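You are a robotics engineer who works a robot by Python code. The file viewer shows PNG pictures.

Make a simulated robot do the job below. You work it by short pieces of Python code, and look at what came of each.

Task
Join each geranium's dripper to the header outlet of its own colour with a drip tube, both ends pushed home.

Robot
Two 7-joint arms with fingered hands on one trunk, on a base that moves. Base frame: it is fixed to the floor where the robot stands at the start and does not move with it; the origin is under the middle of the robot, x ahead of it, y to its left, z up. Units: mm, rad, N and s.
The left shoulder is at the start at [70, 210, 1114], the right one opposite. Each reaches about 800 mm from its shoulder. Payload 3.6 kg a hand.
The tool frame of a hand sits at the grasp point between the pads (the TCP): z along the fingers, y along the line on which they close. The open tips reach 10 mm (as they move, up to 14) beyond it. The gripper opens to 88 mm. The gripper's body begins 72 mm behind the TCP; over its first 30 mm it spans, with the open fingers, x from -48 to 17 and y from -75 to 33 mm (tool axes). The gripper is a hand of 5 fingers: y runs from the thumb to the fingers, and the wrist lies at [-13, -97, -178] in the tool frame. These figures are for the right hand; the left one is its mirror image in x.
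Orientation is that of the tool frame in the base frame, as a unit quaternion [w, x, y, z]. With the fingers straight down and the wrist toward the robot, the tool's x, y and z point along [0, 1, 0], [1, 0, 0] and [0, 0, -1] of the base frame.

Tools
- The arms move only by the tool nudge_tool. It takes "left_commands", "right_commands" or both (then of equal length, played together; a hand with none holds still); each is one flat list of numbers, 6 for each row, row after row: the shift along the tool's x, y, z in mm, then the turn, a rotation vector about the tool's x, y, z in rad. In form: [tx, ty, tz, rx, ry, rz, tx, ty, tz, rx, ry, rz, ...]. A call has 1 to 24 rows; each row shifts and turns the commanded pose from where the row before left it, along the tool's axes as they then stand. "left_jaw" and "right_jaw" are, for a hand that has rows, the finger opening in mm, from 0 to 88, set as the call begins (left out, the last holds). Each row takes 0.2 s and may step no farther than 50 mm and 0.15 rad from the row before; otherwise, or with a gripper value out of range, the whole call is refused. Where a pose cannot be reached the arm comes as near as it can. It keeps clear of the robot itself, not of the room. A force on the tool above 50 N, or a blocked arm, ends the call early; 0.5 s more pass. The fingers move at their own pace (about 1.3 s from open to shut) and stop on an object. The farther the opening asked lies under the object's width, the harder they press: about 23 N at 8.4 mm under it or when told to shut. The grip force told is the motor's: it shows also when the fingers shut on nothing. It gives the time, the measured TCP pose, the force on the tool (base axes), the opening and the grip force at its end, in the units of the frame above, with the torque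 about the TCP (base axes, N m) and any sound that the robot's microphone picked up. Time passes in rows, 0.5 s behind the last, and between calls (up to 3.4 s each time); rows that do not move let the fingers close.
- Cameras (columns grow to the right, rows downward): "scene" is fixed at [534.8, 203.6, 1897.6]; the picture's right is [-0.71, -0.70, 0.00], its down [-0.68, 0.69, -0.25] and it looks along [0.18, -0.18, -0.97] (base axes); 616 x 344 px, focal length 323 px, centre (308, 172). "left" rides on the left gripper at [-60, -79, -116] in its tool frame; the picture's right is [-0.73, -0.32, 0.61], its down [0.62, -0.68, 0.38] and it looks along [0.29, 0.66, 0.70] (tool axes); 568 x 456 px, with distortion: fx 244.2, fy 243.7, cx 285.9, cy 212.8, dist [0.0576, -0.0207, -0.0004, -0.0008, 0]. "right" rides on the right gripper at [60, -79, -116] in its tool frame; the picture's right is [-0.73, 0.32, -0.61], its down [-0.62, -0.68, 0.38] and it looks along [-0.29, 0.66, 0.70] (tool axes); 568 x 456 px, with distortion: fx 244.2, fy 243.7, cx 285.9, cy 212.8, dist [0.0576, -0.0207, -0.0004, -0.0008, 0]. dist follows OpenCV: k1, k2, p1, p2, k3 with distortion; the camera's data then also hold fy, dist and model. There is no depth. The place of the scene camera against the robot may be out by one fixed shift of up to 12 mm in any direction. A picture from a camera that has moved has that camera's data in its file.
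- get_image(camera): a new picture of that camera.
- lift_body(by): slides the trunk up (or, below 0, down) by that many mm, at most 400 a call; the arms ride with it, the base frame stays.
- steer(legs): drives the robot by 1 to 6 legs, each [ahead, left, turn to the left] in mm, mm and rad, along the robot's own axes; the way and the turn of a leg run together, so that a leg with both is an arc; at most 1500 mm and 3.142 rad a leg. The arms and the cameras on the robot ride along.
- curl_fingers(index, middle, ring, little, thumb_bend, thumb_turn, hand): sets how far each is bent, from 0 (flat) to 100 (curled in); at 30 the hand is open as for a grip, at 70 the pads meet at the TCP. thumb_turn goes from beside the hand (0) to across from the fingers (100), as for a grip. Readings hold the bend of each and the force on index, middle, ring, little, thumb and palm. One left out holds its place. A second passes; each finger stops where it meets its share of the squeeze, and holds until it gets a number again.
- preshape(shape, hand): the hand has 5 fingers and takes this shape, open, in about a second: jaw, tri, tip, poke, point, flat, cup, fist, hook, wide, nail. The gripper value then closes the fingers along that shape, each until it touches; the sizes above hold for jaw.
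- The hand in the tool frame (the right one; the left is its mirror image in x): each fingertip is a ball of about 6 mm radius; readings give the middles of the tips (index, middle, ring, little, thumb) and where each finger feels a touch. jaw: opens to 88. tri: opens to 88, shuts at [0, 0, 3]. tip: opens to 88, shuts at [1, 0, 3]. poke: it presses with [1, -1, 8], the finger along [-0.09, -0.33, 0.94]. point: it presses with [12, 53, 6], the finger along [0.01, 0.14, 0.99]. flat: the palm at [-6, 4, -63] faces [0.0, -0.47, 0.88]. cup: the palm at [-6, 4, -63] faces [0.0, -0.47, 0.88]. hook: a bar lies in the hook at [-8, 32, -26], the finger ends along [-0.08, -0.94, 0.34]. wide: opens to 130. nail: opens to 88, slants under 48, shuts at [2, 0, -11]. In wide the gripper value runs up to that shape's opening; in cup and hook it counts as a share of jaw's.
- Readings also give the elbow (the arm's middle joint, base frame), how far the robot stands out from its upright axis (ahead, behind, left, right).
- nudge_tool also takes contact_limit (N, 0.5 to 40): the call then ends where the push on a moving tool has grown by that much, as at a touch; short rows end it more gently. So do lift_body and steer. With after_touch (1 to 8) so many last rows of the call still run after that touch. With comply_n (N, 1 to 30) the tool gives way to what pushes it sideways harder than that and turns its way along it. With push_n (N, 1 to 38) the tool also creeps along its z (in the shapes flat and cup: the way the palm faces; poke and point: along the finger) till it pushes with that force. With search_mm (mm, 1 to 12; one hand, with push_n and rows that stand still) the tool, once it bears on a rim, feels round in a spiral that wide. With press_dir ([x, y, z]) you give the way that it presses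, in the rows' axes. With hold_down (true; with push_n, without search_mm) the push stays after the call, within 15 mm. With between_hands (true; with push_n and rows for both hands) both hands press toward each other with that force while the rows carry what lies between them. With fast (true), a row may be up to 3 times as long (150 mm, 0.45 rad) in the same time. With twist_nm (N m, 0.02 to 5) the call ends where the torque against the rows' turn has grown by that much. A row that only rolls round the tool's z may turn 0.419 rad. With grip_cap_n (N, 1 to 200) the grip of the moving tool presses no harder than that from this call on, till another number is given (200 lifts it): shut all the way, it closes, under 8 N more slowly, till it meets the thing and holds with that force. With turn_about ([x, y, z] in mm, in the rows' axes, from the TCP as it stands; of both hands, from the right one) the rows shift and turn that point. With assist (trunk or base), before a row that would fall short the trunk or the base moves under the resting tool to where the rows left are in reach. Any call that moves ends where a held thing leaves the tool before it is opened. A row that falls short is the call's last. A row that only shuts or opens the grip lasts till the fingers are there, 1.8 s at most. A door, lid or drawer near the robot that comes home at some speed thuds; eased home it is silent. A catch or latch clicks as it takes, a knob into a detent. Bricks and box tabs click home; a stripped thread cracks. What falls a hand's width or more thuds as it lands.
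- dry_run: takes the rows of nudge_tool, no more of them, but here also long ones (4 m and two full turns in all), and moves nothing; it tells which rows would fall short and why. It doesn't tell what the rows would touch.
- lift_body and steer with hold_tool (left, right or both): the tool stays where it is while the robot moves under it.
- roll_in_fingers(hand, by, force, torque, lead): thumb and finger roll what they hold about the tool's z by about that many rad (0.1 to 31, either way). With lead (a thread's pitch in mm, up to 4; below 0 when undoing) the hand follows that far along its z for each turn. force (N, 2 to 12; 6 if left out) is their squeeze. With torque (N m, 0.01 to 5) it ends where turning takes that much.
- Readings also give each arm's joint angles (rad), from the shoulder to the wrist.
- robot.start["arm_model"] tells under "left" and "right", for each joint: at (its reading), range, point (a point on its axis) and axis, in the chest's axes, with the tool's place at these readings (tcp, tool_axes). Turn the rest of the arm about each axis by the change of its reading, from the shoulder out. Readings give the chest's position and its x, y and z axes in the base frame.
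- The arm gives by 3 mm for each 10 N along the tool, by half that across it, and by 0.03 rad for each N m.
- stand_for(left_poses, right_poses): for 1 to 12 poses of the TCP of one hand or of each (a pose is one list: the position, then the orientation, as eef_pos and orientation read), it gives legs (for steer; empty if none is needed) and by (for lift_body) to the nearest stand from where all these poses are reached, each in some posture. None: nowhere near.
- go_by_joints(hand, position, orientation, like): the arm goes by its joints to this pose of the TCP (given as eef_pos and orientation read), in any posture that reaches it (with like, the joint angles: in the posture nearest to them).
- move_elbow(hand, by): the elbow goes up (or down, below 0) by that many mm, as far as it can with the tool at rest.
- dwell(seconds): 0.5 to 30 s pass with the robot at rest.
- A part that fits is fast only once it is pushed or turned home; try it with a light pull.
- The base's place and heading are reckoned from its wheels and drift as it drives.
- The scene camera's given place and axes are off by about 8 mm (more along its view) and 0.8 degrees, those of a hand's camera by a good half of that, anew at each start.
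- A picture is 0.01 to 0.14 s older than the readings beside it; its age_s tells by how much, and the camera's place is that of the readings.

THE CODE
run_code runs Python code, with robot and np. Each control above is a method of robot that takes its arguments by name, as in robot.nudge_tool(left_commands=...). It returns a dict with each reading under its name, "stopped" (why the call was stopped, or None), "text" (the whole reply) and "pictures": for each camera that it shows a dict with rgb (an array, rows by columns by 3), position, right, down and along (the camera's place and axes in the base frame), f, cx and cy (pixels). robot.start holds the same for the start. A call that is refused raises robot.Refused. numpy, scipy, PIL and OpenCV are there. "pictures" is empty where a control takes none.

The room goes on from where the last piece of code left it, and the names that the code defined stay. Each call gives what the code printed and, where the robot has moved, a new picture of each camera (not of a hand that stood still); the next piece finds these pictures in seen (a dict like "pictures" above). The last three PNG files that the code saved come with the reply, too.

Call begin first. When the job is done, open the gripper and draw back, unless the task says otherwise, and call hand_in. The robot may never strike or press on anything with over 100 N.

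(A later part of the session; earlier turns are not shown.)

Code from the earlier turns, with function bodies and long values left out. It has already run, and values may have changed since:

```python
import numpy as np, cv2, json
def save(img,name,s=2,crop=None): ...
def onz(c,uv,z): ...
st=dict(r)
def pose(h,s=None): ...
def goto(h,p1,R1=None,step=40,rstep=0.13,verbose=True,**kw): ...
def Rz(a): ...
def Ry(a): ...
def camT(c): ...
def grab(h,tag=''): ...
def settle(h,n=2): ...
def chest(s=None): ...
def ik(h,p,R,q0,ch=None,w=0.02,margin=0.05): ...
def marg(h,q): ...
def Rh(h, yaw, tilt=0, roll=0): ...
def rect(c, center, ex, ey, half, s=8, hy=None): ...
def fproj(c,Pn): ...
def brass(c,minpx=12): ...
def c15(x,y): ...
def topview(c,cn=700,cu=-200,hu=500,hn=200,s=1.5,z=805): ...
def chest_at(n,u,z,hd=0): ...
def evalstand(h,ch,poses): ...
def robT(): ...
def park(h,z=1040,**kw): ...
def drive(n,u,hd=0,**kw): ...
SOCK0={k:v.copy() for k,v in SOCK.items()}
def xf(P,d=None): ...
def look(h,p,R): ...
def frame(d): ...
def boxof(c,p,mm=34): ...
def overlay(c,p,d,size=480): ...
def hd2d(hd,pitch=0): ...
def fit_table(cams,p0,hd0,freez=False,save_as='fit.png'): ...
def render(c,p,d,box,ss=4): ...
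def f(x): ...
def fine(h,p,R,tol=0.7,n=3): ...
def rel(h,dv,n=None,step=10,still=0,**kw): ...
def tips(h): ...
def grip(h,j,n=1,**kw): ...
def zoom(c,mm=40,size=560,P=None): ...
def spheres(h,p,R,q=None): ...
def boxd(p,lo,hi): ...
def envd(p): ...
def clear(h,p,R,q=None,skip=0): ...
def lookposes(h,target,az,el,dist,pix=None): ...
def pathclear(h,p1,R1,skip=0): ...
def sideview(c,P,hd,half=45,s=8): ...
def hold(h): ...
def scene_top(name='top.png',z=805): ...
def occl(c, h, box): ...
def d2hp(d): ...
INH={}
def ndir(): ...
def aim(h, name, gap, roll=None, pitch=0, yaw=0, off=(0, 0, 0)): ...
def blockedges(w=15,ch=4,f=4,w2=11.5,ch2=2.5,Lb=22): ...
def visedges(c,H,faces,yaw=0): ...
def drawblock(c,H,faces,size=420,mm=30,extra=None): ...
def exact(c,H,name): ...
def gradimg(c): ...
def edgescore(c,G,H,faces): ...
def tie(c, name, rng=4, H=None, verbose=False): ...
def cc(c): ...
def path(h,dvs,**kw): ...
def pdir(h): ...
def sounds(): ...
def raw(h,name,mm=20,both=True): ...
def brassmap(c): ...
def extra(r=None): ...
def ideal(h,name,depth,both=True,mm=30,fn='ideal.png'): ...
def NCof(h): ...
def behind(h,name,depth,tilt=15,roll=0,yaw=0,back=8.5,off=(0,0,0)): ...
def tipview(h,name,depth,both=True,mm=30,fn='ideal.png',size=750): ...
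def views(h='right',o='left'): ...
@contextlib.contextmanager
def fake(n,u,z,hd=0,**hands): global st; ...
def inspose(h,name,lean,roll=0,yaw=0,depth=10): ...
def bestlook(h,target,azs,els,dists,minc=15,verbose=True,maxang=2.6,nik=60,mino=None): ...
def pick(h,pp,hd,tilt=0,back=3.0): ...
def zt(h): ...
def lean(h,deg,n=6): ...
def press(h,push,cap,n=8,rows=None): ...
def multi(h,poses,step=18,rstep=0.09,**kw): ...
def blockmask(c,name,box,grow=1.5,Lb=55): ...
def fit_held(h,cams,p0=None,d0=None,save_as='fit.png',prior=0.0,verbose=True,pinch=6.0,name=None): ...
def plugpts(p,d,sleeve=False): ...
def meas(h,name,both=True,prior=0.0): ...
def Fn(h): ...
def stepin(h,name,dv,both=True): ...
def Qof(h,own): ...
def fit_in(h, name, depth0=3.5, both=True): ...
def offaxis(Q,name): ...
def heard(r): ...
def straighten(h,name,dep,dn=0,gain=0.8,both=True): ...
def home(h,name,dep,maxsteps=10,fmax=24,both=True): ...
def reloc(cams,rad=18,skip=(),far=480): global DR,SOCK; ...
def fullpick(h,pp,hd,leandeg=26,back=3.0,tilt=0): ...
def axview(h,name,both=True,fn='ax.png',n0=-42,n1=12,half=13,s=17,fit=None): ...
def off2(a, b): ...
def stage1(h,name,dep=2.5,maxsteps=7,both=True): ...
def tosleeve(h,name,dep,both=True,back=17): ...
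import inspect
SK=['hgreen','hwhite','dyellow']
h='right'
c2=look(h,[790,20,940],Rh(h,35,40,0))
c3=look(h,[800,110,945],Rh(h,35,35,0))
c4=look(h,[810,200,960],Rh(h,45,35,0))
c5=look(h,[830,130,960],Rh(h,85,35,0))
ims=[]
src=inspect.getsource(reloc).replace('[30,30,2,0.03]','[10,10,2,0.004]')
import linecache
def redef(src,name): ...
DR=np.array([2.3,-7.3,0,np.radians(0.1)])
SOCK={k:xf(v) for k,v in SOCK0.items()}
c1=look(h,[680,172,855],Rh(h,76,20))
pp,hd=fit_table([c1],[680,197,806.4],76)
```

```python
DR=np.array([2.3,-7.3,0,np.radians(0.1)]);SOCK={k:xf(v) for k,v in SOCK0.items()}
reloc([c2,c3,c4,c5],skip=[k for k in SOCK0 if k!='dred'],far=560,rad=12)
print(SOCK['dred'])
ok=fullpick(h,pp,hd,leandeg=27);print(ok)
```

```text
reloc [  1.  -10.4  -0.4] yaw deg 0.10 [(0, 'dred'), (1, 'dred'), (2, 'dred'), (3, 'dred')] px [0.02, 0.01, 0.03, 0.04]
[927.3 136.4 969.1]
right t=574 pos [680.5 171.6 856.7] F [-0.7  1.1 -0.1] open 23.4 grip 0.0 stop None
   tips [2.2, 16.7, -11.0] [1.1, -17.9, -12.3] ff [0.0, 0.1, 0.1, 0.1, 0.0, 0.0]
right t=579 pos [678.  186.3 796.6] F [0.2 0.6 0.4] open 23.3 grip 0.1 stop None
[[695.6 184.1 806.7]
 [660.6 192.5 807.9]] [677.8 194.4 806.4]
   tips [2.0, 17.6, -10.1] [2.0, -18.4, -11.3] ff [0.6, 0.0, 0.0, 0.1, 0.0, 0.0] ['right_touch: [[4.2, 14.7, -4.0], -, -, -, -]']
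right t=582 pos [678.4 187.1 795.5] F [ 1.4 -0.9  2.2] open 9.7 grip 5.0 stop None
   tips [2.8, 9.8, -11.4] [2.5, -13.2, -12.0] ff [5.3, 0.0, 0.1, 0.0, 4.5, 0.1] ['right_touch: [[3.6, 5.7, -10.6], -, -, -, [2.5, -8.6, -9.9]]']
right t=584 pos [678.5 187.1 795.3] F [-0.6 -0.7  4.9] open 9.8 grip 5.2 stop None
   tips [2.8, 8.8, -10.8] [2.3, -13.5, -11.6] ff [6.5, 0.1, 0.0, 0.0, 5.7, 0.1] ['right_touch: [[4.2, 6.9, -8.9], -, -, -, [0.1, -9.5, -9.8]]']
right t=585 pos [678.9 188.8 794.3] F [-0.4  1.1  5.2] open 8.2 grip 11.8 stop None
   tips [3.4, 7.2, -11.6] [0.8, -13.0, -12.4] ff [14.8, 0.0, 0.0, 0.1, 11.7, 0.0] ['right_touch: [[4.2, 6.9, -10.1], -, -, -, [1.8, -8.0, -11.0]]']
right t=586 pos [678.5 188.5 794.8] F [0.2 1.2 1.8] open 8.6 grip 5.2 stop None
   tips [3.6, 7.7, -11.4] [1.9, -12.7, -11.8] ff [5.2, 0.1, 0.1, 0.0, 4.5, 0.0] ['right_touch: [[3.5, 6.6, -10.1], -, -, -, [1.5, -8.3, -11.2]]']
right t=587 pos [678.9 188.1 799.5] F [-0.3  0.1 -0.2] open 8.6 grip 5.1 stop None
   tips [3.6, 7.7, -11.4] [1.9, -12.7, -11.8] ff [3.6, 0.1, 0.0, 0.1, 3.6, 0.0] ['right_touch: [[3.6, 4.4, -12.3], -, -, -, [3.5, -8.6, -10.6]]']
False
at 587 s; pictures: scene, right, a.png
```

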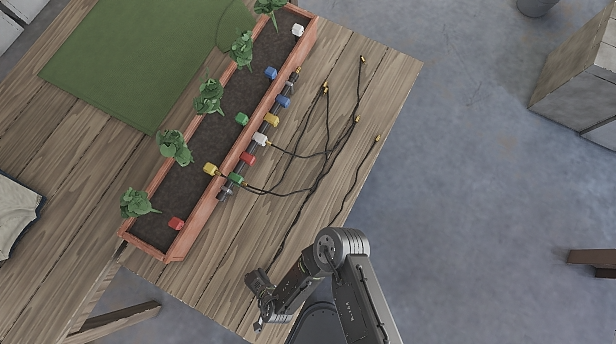

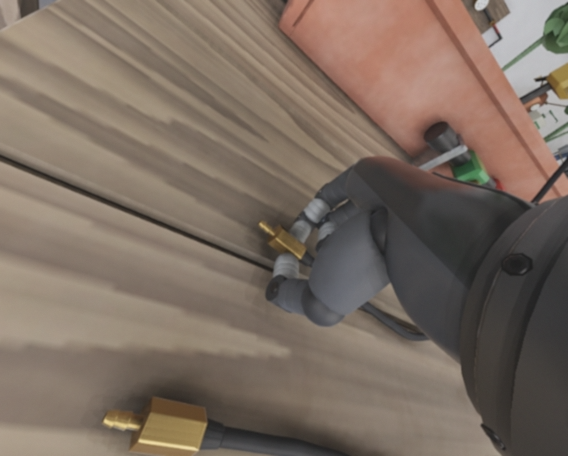

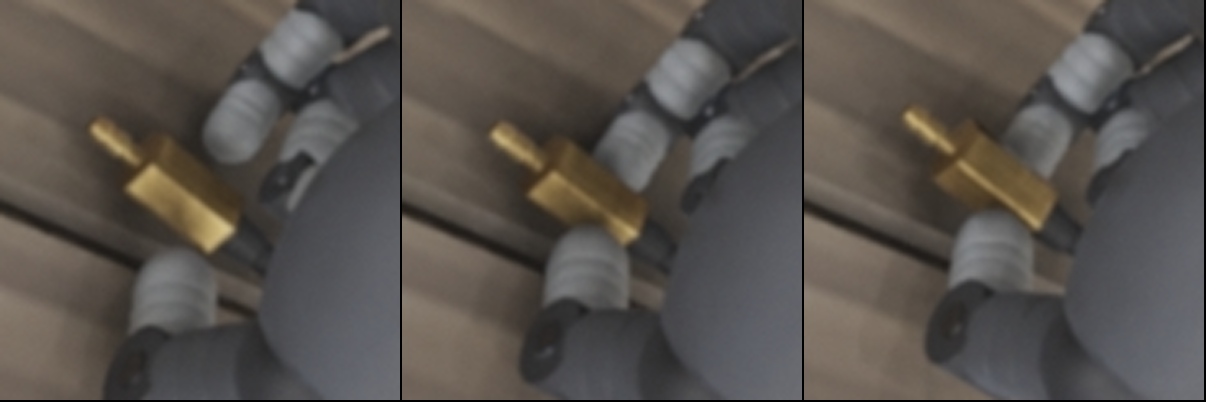

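```python
ims=[zt(h)]
grip(h,0,n=2,grip_cap_n=4);lean(h,27,8);settle(h,3);hold(h);ims.append(zt(h))
grip(h,0,n=3,grip_cap_n=10);hold(h);ims.append(zt(h));grip(h,0,n=4,grip_cap_n=200);hold(h);ims.append(zt(h))
save(np.hstack(ims),'a.png',1)
```

```text
right t=588 pos [678.9 188.1 799.4] F [-0.1  0.  -0.2] open 8.2 grip 3.8 stop None
   tips [3.6, 7.7, -11.4] [1.9, -12.7, -11.8] ff [3.4, 0.0, 0.0, 0.0, 3.4, 0.0]
right t=590 pos [679.  192.5 798.6] F [ 0.   0.4 -0.4] open 8.3 grip 4.1 stop None
   tips [3.6, 7.7, -11.4] [1.9, -12.7, -11.8] ff [3.3, 0.1, 0.0, 0.0, 3.0, 0.1] ['right_touch: [[3.1, 3.6, -11.3], -, -, -, [2.1, -7.5, -10.6]]']
right t=592 pos [678.7 192.4 798.9] F [-0.2  0.2  0.5] open 7.1 grip 9.8 stop None
   tips [3.3, 7.3, -11.1] [2.1, -12.1, -12.6] ff [8.6, 0.0, 0.2, 0.0, 8.6, 0.1]
   tips [3.3, 7.3, -11.1] [2.1, -12.1, -12.6] ff [8.6, 0.0, 0.2, 0.0, 8.6, 0.1] ['right_touch: [[3.1, 5.1, -11.1], -, -, -, [2.7, -8.0, -11.7]]']
right t=592 pos [678.7 192.4 798.8] F [0.2 0.2 0.4] open 5.6 grip 22.9 stop None
   tips [3.3, 7.3, -11.1] [1.2, -10.6, -12.7] ff [20.7, 0.0, 0.0, 0.1, 20.8, 0.0]
   tips [3.3, 7.3, -11.1] [1.2, -10.6, -12.7] ff [20.7, 0.0, 0.0, 0.1, 20.8, 0.0] ['right_touch: [[2.8, 4.4, -11.1], -, -, -, [2.1, -8.7, -11.6]]']
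at 593 s; pictures: scene, right, a.png
```

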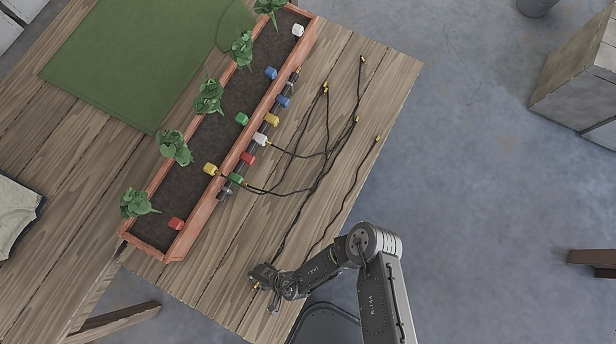

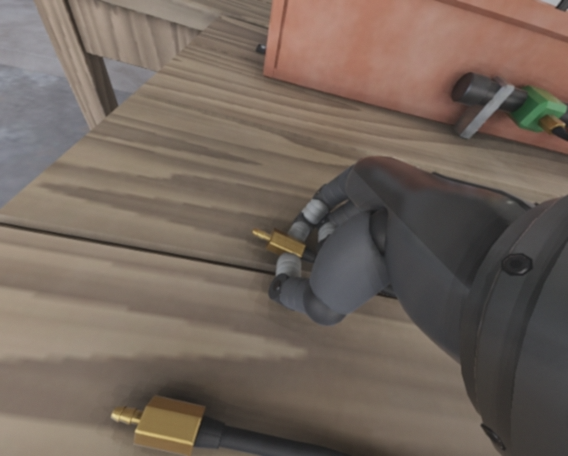

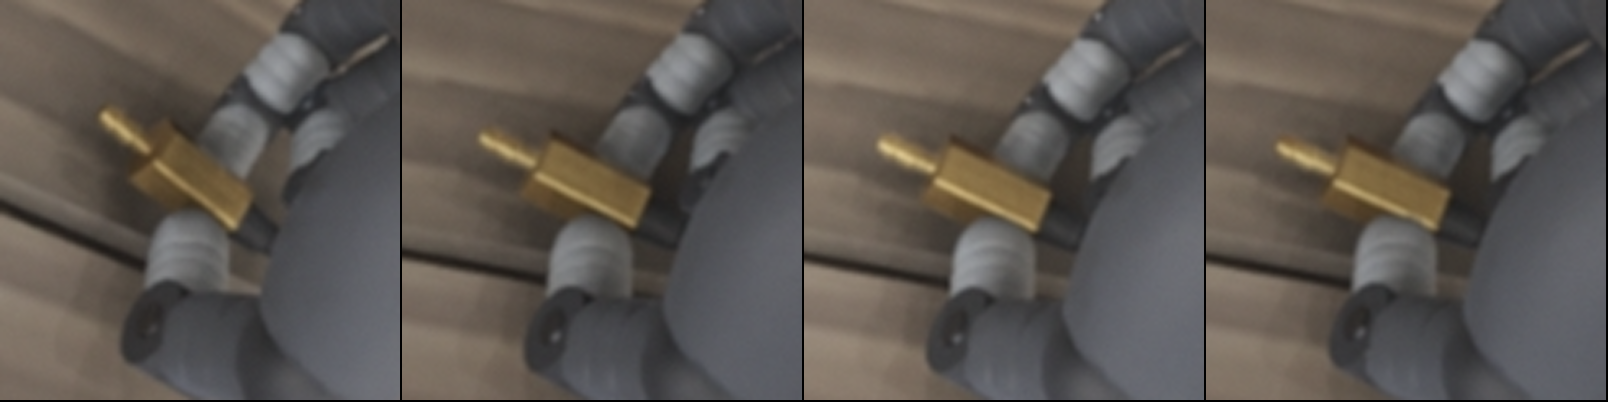

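```python
name='dred'
with fake(*robT()[:2],chest()[0][2],right=inspose('right',name,12,10,3)):
    BLK=bestlook('left',SOCK[name]-[12,0,0],[86,92,98],[3,10,18],[180,220,260],minc=25,mino=30)
pi,Ri=inspose('right',name,14,10,3)
WP=[([700,200,860],Rh(h,70,25,0)),([760,190,925],Rh(h,45,20,5)),([820,155,960],Rh(h,15,15,10)),(pi-[25,0,0],Ri)]
multi(h,WP);hold(h)
print(pathclear('left',*BLK))
```

```text
cands 26 26
   0.26 [827.  265.3 965.4] [0.99, -0.0, -1.1, 0.68, 1.91, -0.92, 1.37] [75. 83.] (98, 18, 260, (430, 190))
   0.24 [818.2 258.  984. ] [0.99, 0.04, -1.14, 0.79, 1.95, -0.93, 1.68] [91. 71.] (98, 18, 260, (430, 190))
right t=598 pos [889.3 135.3 958. ] F [-0.6  0.2 -0.2] open 5.2 grip 23.1 stop None
   tips [3.3, 7.3, -11.1] [2.3, -10.6, -12.2] ff [21.6, 0.0, 0.1, 0.1, 21.3, 0.0] ['right_touch: [[2.8, 5.1, -11.0], -, -, -, [1.8, -7.4, -12.6]]']
[75.3 73.8 -0. ]
at 598 s; pictures: scene, right
```

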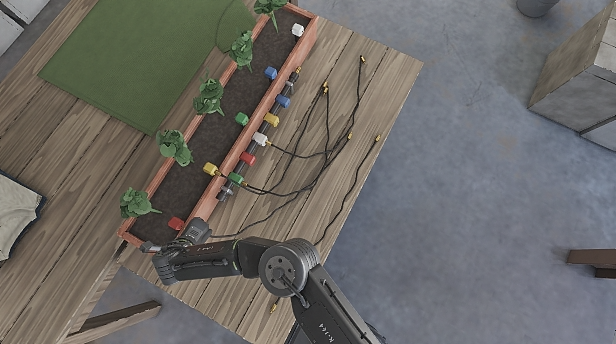

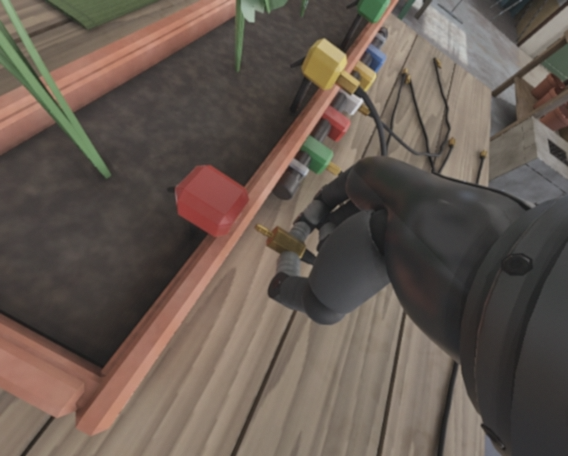

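```python
B2=bestlook('left',SOCK[name]-[12,0,0],[92,98,104],[0,6,12],[200,220,240],minc=25,mino=35)
if B2: BLK=B2
print(pathclear('left',*BLK))
```

```text
cands 24 24
   0.28 [820.2 236.  944.8] [0.97, -0.04, -1.29, 0.66, -0.93, 0.68, -1.93] [71. 61.] (104, 12, 240, (430, 190))
   0.24 [865.8 239.2 931. ] [1.03, -0.02, -1.5, 0.83, -1.68, 0.32, -0.72] [37. 57.] (104, 12, 240, (400, 310))
[71.4 61.1 -0. ]
at 598 s; pictures: none, as the robot has not moved
```

```python
goto('left',BLK[0]+[-20,120,20],BLK[1]);print(np.round(st['left_joint angles'],2))
goto('left',*BLK,step=25);settle('left')
INH.pop(h,None)
o='left'
p,d=fit_held(h,[tie(grab(h),name,verbose=True),tie(grab(o),name,verbose=True)])
```

```text
left t=602 pos [801.8 355.5 963.4] F [ 0.6  0.  -0.7] open 28.4 grip 0.0 stop None
   err [ 1.6 -0.5 -1.4] rot 0.003
[ 0.7  0.3 -0.9  1.2 -1.4  0.8 -1.6]
left t=604 pos [820.6 236.2 944.2] F [-0.5  0.3 -0.4] open 28.4 grip 0.0 stop None
   err [ 0.3  0.2 -0.6] rot 0.011
tie right [ 0.8 -3.6] mm [-0.7  1.8 -0.9]
tie left [1.5 2.9] mm [ 1.6  1.  -2.1]
held t=605 [894.3 134.3 970. ] heading 2.3 pitch 10.7 | lean 3.4 side -1.2 pinch at -3.9 off [ 0.3 -0.2 -1.4] cost 245
at 605 s; pictures: scene, left, fit.png
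```

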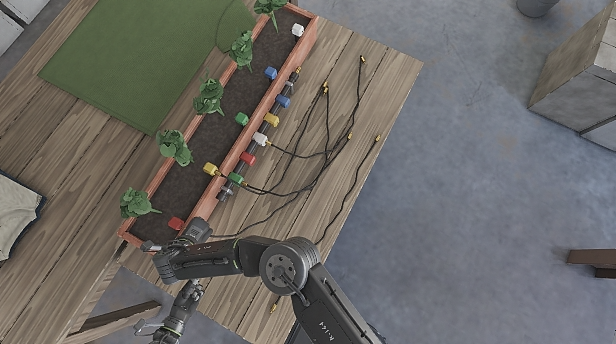

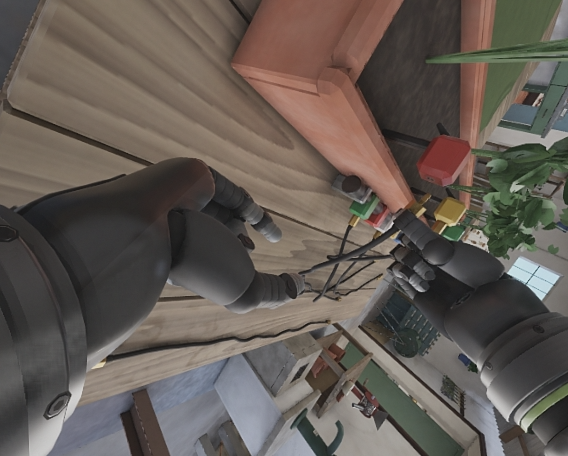

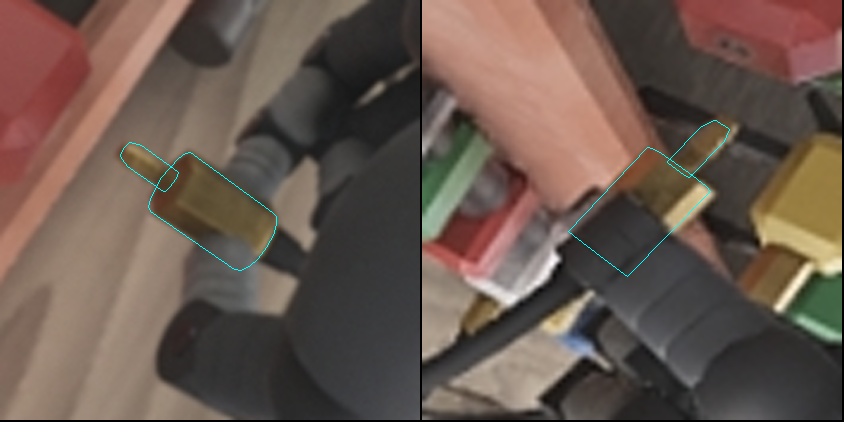

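```python
for pt in [0,3,5]:
    pa,Ra=aim(h,name,6,pitch=pt)
    q,e,er,_=ik(h,pa,Ra,np.array(st[h+'_joint angles']))
    print(pt,pa,clear(h,pa,Ra,q,skip=2),round(marg(h,q),2),e,[round(envd(a)-r) for a,r in spheres(h,pa,Ra,q)])
axview(h,name,n0=-52,n1=8,s=15)
```

```text
0 [895.2 136.3 957. ] (np.float64(-5.190932366517718), np.float64(68.66555228255399)) 0.11 0.012154605605070867 [-19, -16, -5, 29, 54, -2, 42, 125, 195, 266, 337]
3 [895.9 136.3 955.7] (np.float64(-5.437031221681831), np.float64(67.05180376588156)) 0.14 0.0124899142140688 [-19, -15, -5, 28, 63, 5, 50, 133, 202, 271, 341]
5 [896.4 136.3 954.8] (np.float64(-5.508499462235598), np.float64(65.99791892119555)) 0.16 0.013015365953387684 [-20, -15, -6, 28, 69, 9, 55, 137, 205, 274, 343]
at 605 s; pictures: ax.png
```

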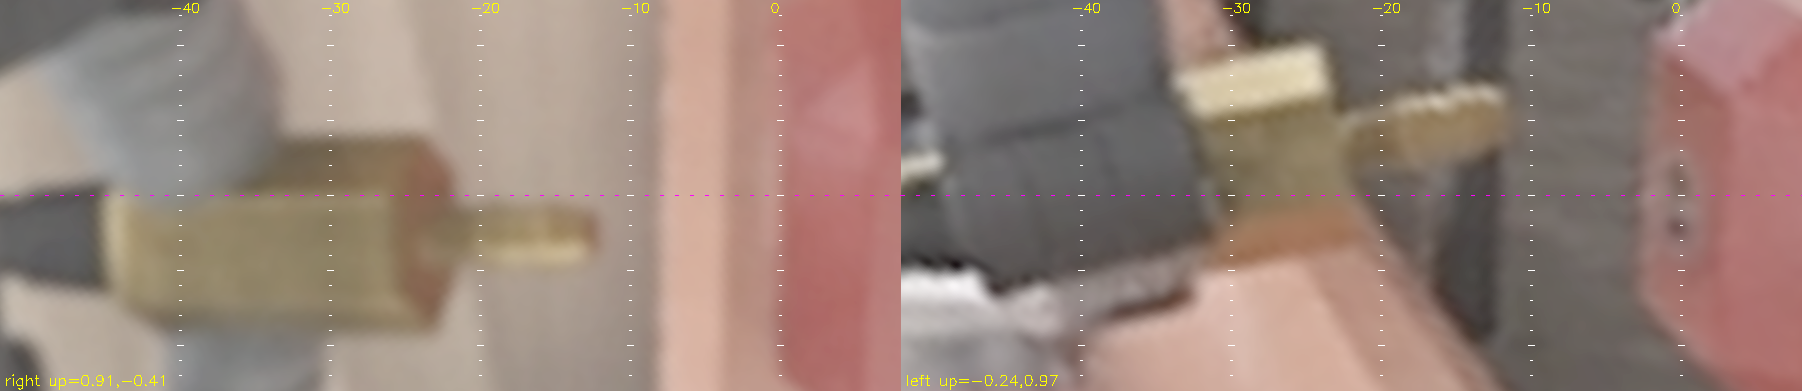

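```python
cs=camT(robot.get_image(camera='scene')['pictures']['scene']);cs['position']=cs['position']+np.array([-2,14,0])+DR[:3]
cl=cc(grab('left'))
save(np.hstack([cv2.resize(cs['rgb'][160:300,100:240],None,fx=5,fy=5,interpolation=cv2.INTER_CUBIC),cv2.resize(c4['rgb'][0:175,160:335],None,fx=4,fy=4,interpolation=cv2.INTER_CUBIC)]),'a.png',1)
for z in [1050,1100,1150]:
    print(z,[onz(cs,uv,z).round() for uv in [(135,203),(150,205),(147,213),(120,200)]])
pa,Ra=aim(h,name,-10,pitch=0);print([ (a.round(),r) for a,r in spheres(h,pa,Ra)][5:7])
```

```text
1050 [array([1039.,  141., 1050.]), array([1000.,  126., 1050.]), array([ 995.,  148., 1050.]), array([1079.,  153., 1050.])]
1100 [array([1011.,  135., 1100.]), array([ 975.,  122., 1100.]), array([ 970.,  142., 1100.]), array([1048.,  146., 1100.])]
1150 [array([ 983.,  130., 1150.]), array([ 950.,  117., 1150.]), array([ 945.,  136., 1150.]), array([1018.,  140., 1150.])]
[(array([ 969.,  199., 1099.]), 35), (array([ 930.,  199., 1112.]), 30)]
at 605 s; pictures: a.png
```

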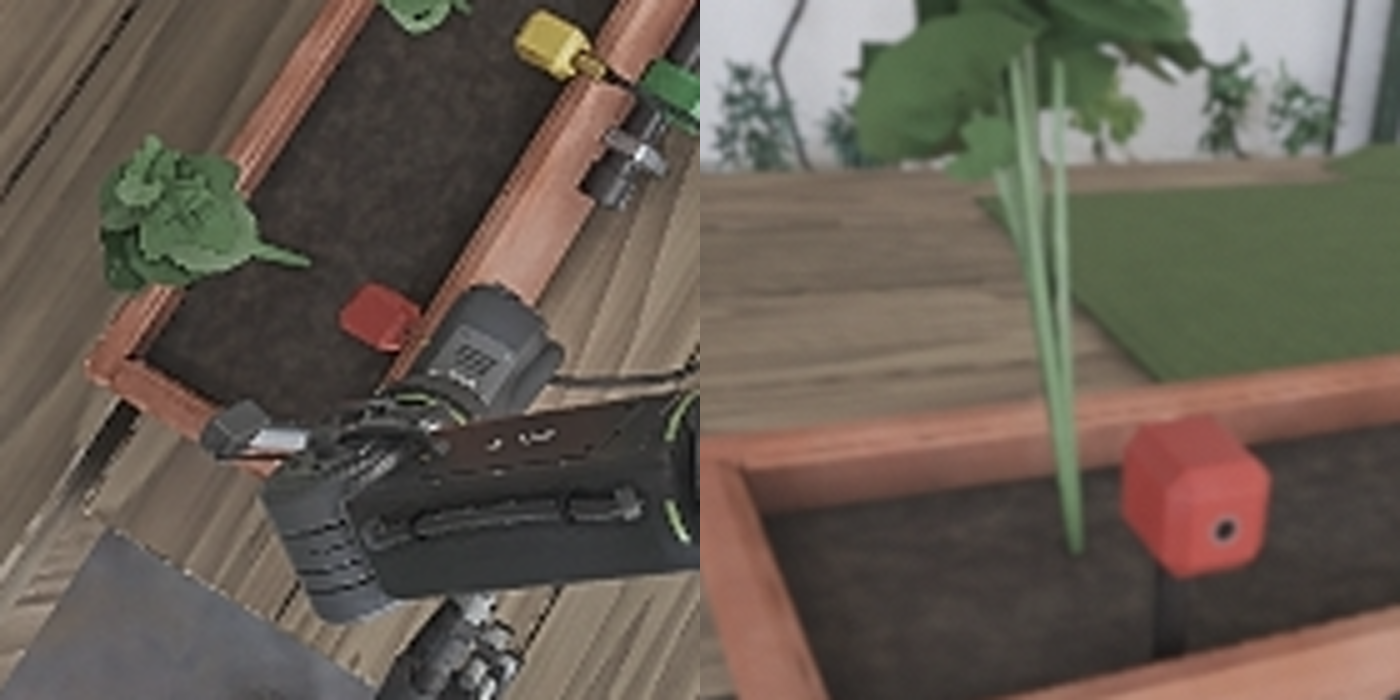

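```python
pa,Ra=aim(h,name,6,pitch=0,off=(0,0,-1.2))
goto(h,pa,Ra,step=5,rstep=0.05);settle(h,3)
axview(h,name)
```

```text
right t=607 pos [894.2 137.8 955.9] F [ 0.1 -0.1 -0.5] open 5.9 grip 23.0 stop None
   err [-1.   1.5  0.1] rot 0.002
at 608 s; pictures: scene, right, ax.png
```

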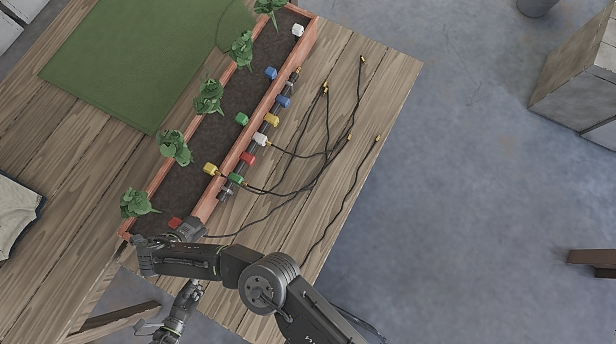

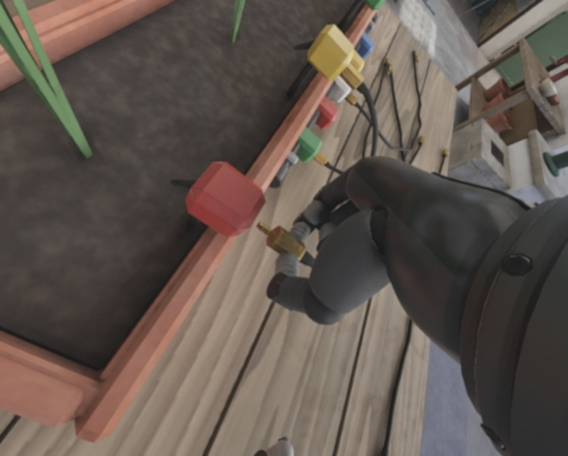

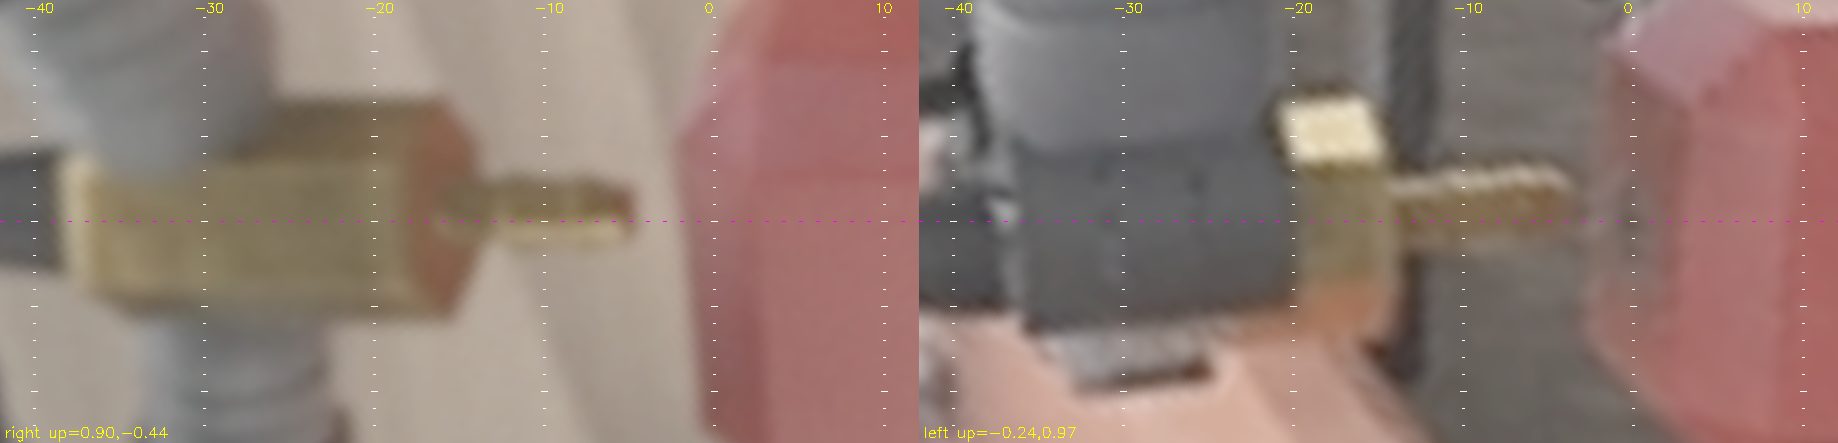

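```python
of=off2(0.5,0.7);print(of)
def turn_tip(h,tip,dyaw=0,dpitch=0,mv=(0,0,0)):
    p,R=pose(h);M=Rz(dyaw)@Ry(-dpitch)
    goto(h,np.array(tip)+M@(p-tip)+mv,M@R,step=3,rstep=0.04);settle(h,3)
turn_tip(h,SOCK[name]-[4,0,0],0,-3,[0,-of[0],-of[1]])
axview(h,name)
```

```text
[1. 1.]
right t=609 pos [893.8 137.  958.8] F [ 0.2 -1.  -0.6] open 5.8 grip 22.8 stop None
   err [0.2 0.3 2.1] rot 0.004
at 611 s; pictures: scene, right, ax.png
```

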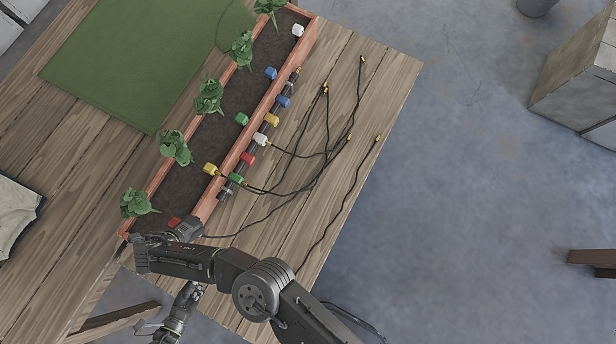

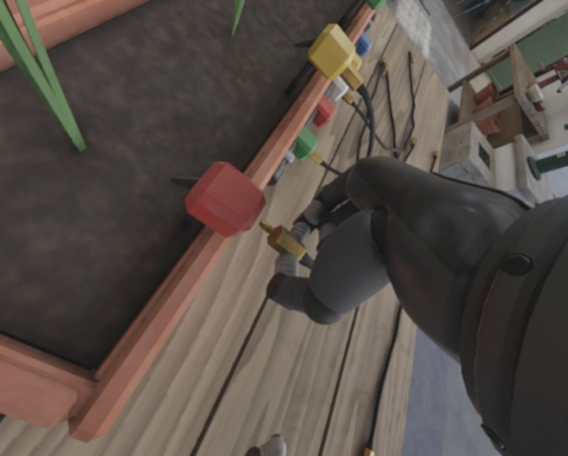

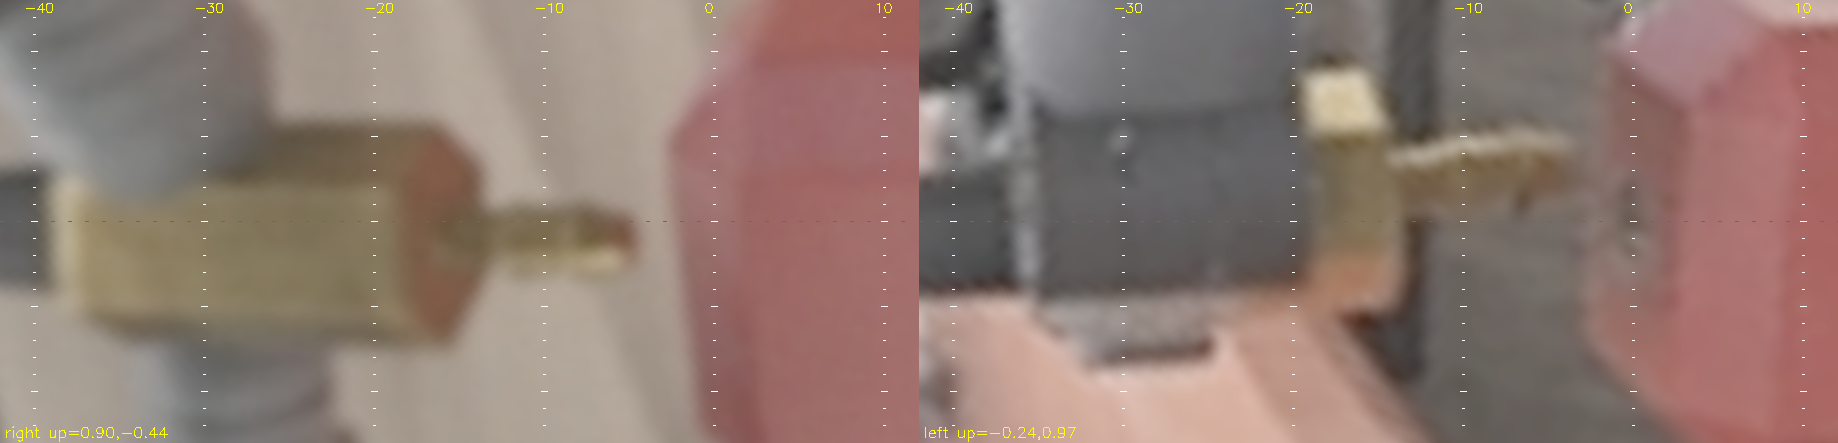

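```python
of=off2(-1.0,3.1);print(of)
path(h,[[0.5,-of[0]/2,-of[1]/2]]*2+[[0,0,0]]*3)
axview(h,name)
```

```text
[0.5 3.3]
right t=613 pos [894.5 136.9 954.2] F [-0.4 -0.7 -0.3] open 5.4 grip 22.9 stop None
at 613 s; pictures: scene, right, ax.png
```

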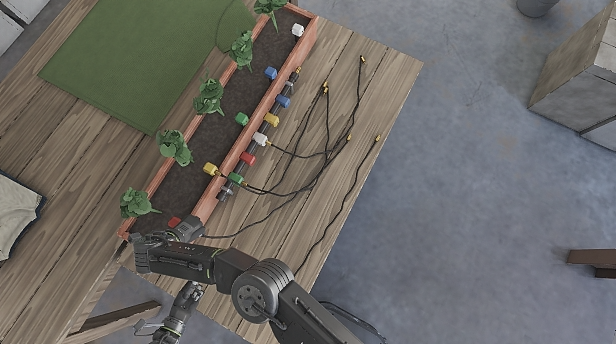

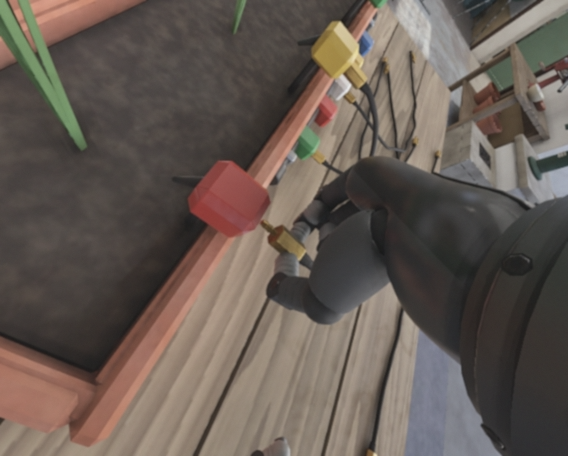

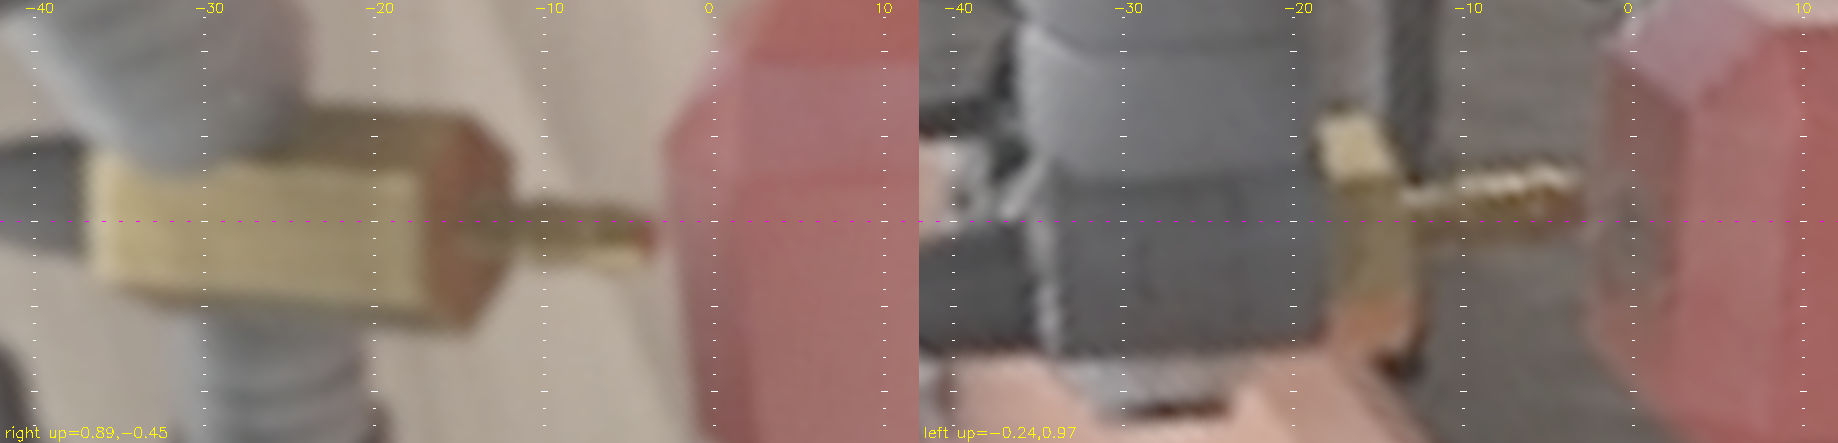

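```python
of=off2(-1.0,1.7);print(of)
r=path(h,[[0.5,-of[0]/2,-of[1]/2]]*2+[[1,0,0]]*6,contact_limit=5);print(r['stopped'],Fn(h))
axview(h,name)
```

```text
[-0.3  1.7]
right t=615 pos [899.3 137.  952.3] F [-3.8 -0.3 -0.1] open 5.3 grip 22.7 stop None
None [-0.1  0.  -0.2]
at 615 s; pictures: scene, right, ax.png
```

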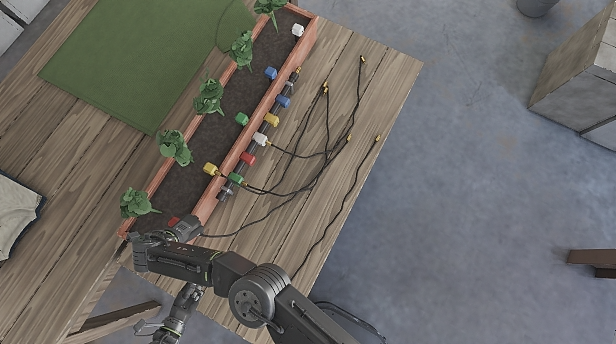

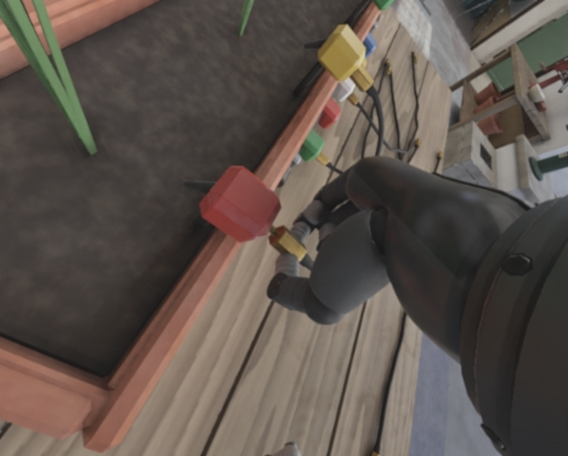

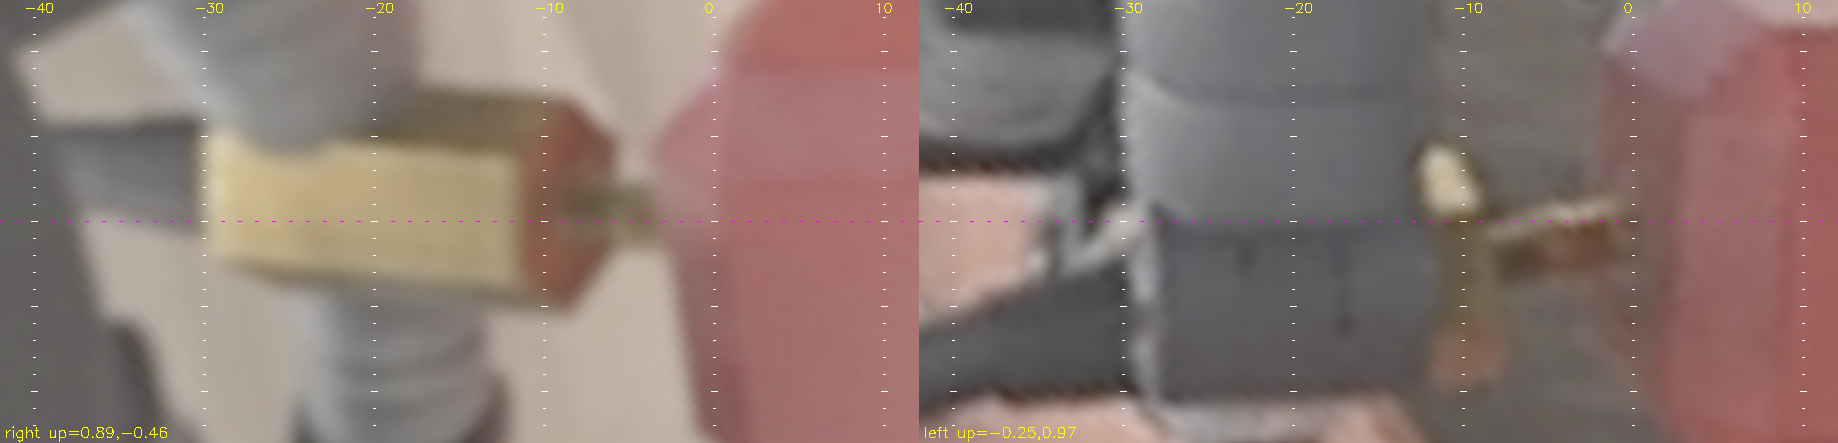

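```python
p,d,Q,dep=fit_in(h,name,2.0,True)
oa=offaxis(Q,name);print(oa, offaxis(p-4*d,name))
mv=-offaxis(p-4*d,name)
r=path(h,[mv/4]*4+[[0,0,0]]*3,push_n=4.5,press_dir=pdir(h));print(Fn(h))
p,d,Q,dep=fit_in(h,name,2.5,True)
axview(h,name)
```

```text
in hole: depth -3.3 heading 2.9 pitch 17.5 pinch at -0.5 off [-0.3  1.3  0.8] cost 136
[-0.   0.1 -6.9] [ 0.  -1.3 -8.7]
right t=617 pos [901.2 139.3 959.7] F [-3.5 -2.  -1.9] open 4.6 grip 23.2 stop None
[-4.2 -1.1 -2.7]
in hole: depth 1.1 heading -1.7 pitch -5.4 pinch at -3.3 off [0.  0.5 0.1] cost 150
at 617 s; pictures: scene, right, fit.png, ax.png
```

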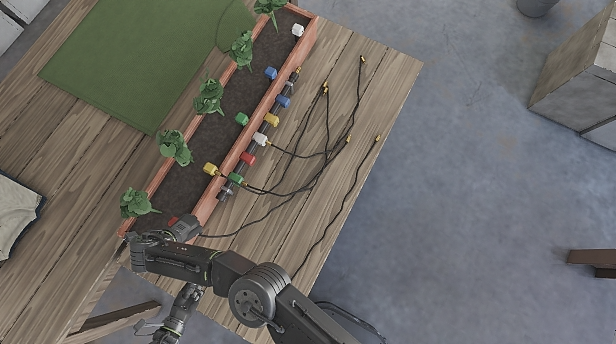

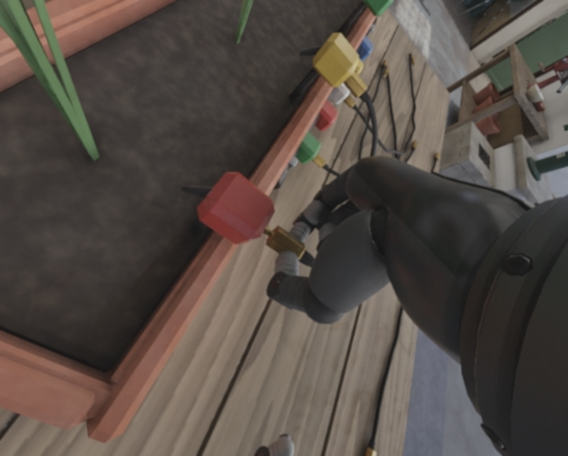

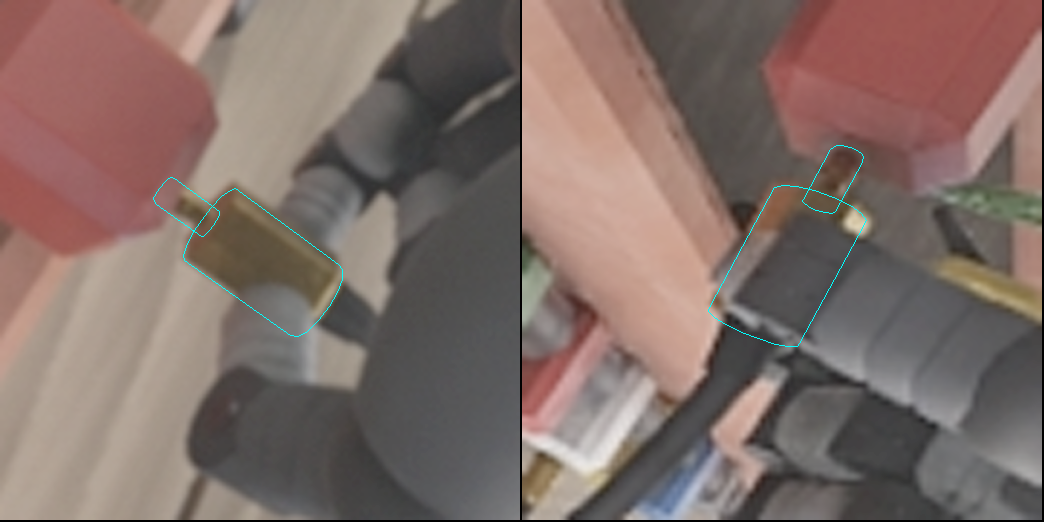

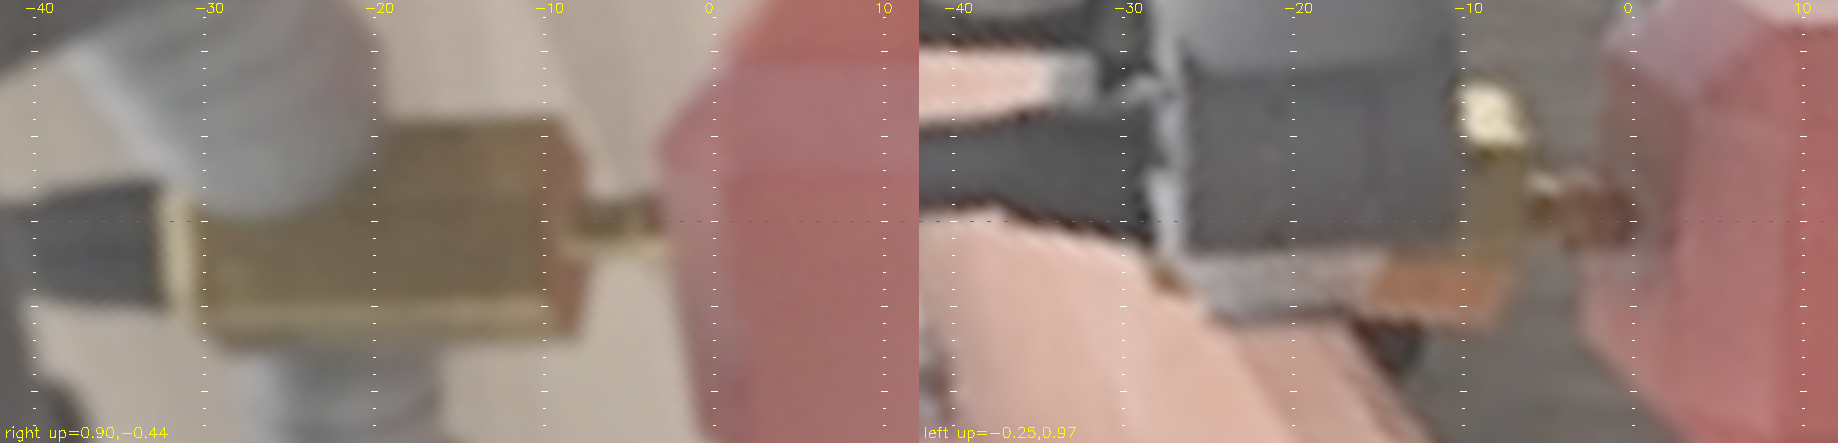

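```python
dep=stage1(h,name,2.0,maxsteps=4)
axview(h,name)
```

```text
in hole: depth 1.3 heading -1.8 pitch -5.8 pinch at -3.5 off [ 0.   0.4 -0.1] cost 147
right t=618 pos [902.8 137.3 959.4] F [-2.4 -1.5 -1.8] open 4.1 grip 22.5 stop None
   moved [ 0.8 -0.7 -2. ] F [-3.5 -1.1 -2.5] []
in hole: depth 1.5 heading 0.4 pitch -2.0 pinch at -3.2 off [-0.   0.4 -0.4] cost 154
right t=619 pos [903.2 136.9 958.4] F [-5.  -1.3 -2.4] open 3.8 grip 23.4 stop None
   moved [ 2.   0.1 -0.8] F [-5.3 -1.7 -2.2] []
in hole: depth 2.5 heading 2.2 pitch -1.0 pinch at -2.4 off [-0.   0.3 -0.7] cost 160
right t=620 pos [906.1 137.  958.1] F [-8.3 -3.7 -2. ] open 4.1 grip 23.7 stop None
   moved [ 2.   0.8 -0.3] F [-7.9 -2.5 -2. ] []
in hole: depth 3.2 heading 0.7 pitch 0.7 pinch at -1.4 off [-0.   0.6 -0.2] cost 168
right t=620 pos [907.9 135.9 958. ] F [-10.2  -3.   -2.5] open 4.0 grip 23.0 stop None
   moved [2.  0.2 0.2] F [-10.5  -2.3  -2.3] []
at 620 s; pictures: scene, right, fit.png, ax.png
```

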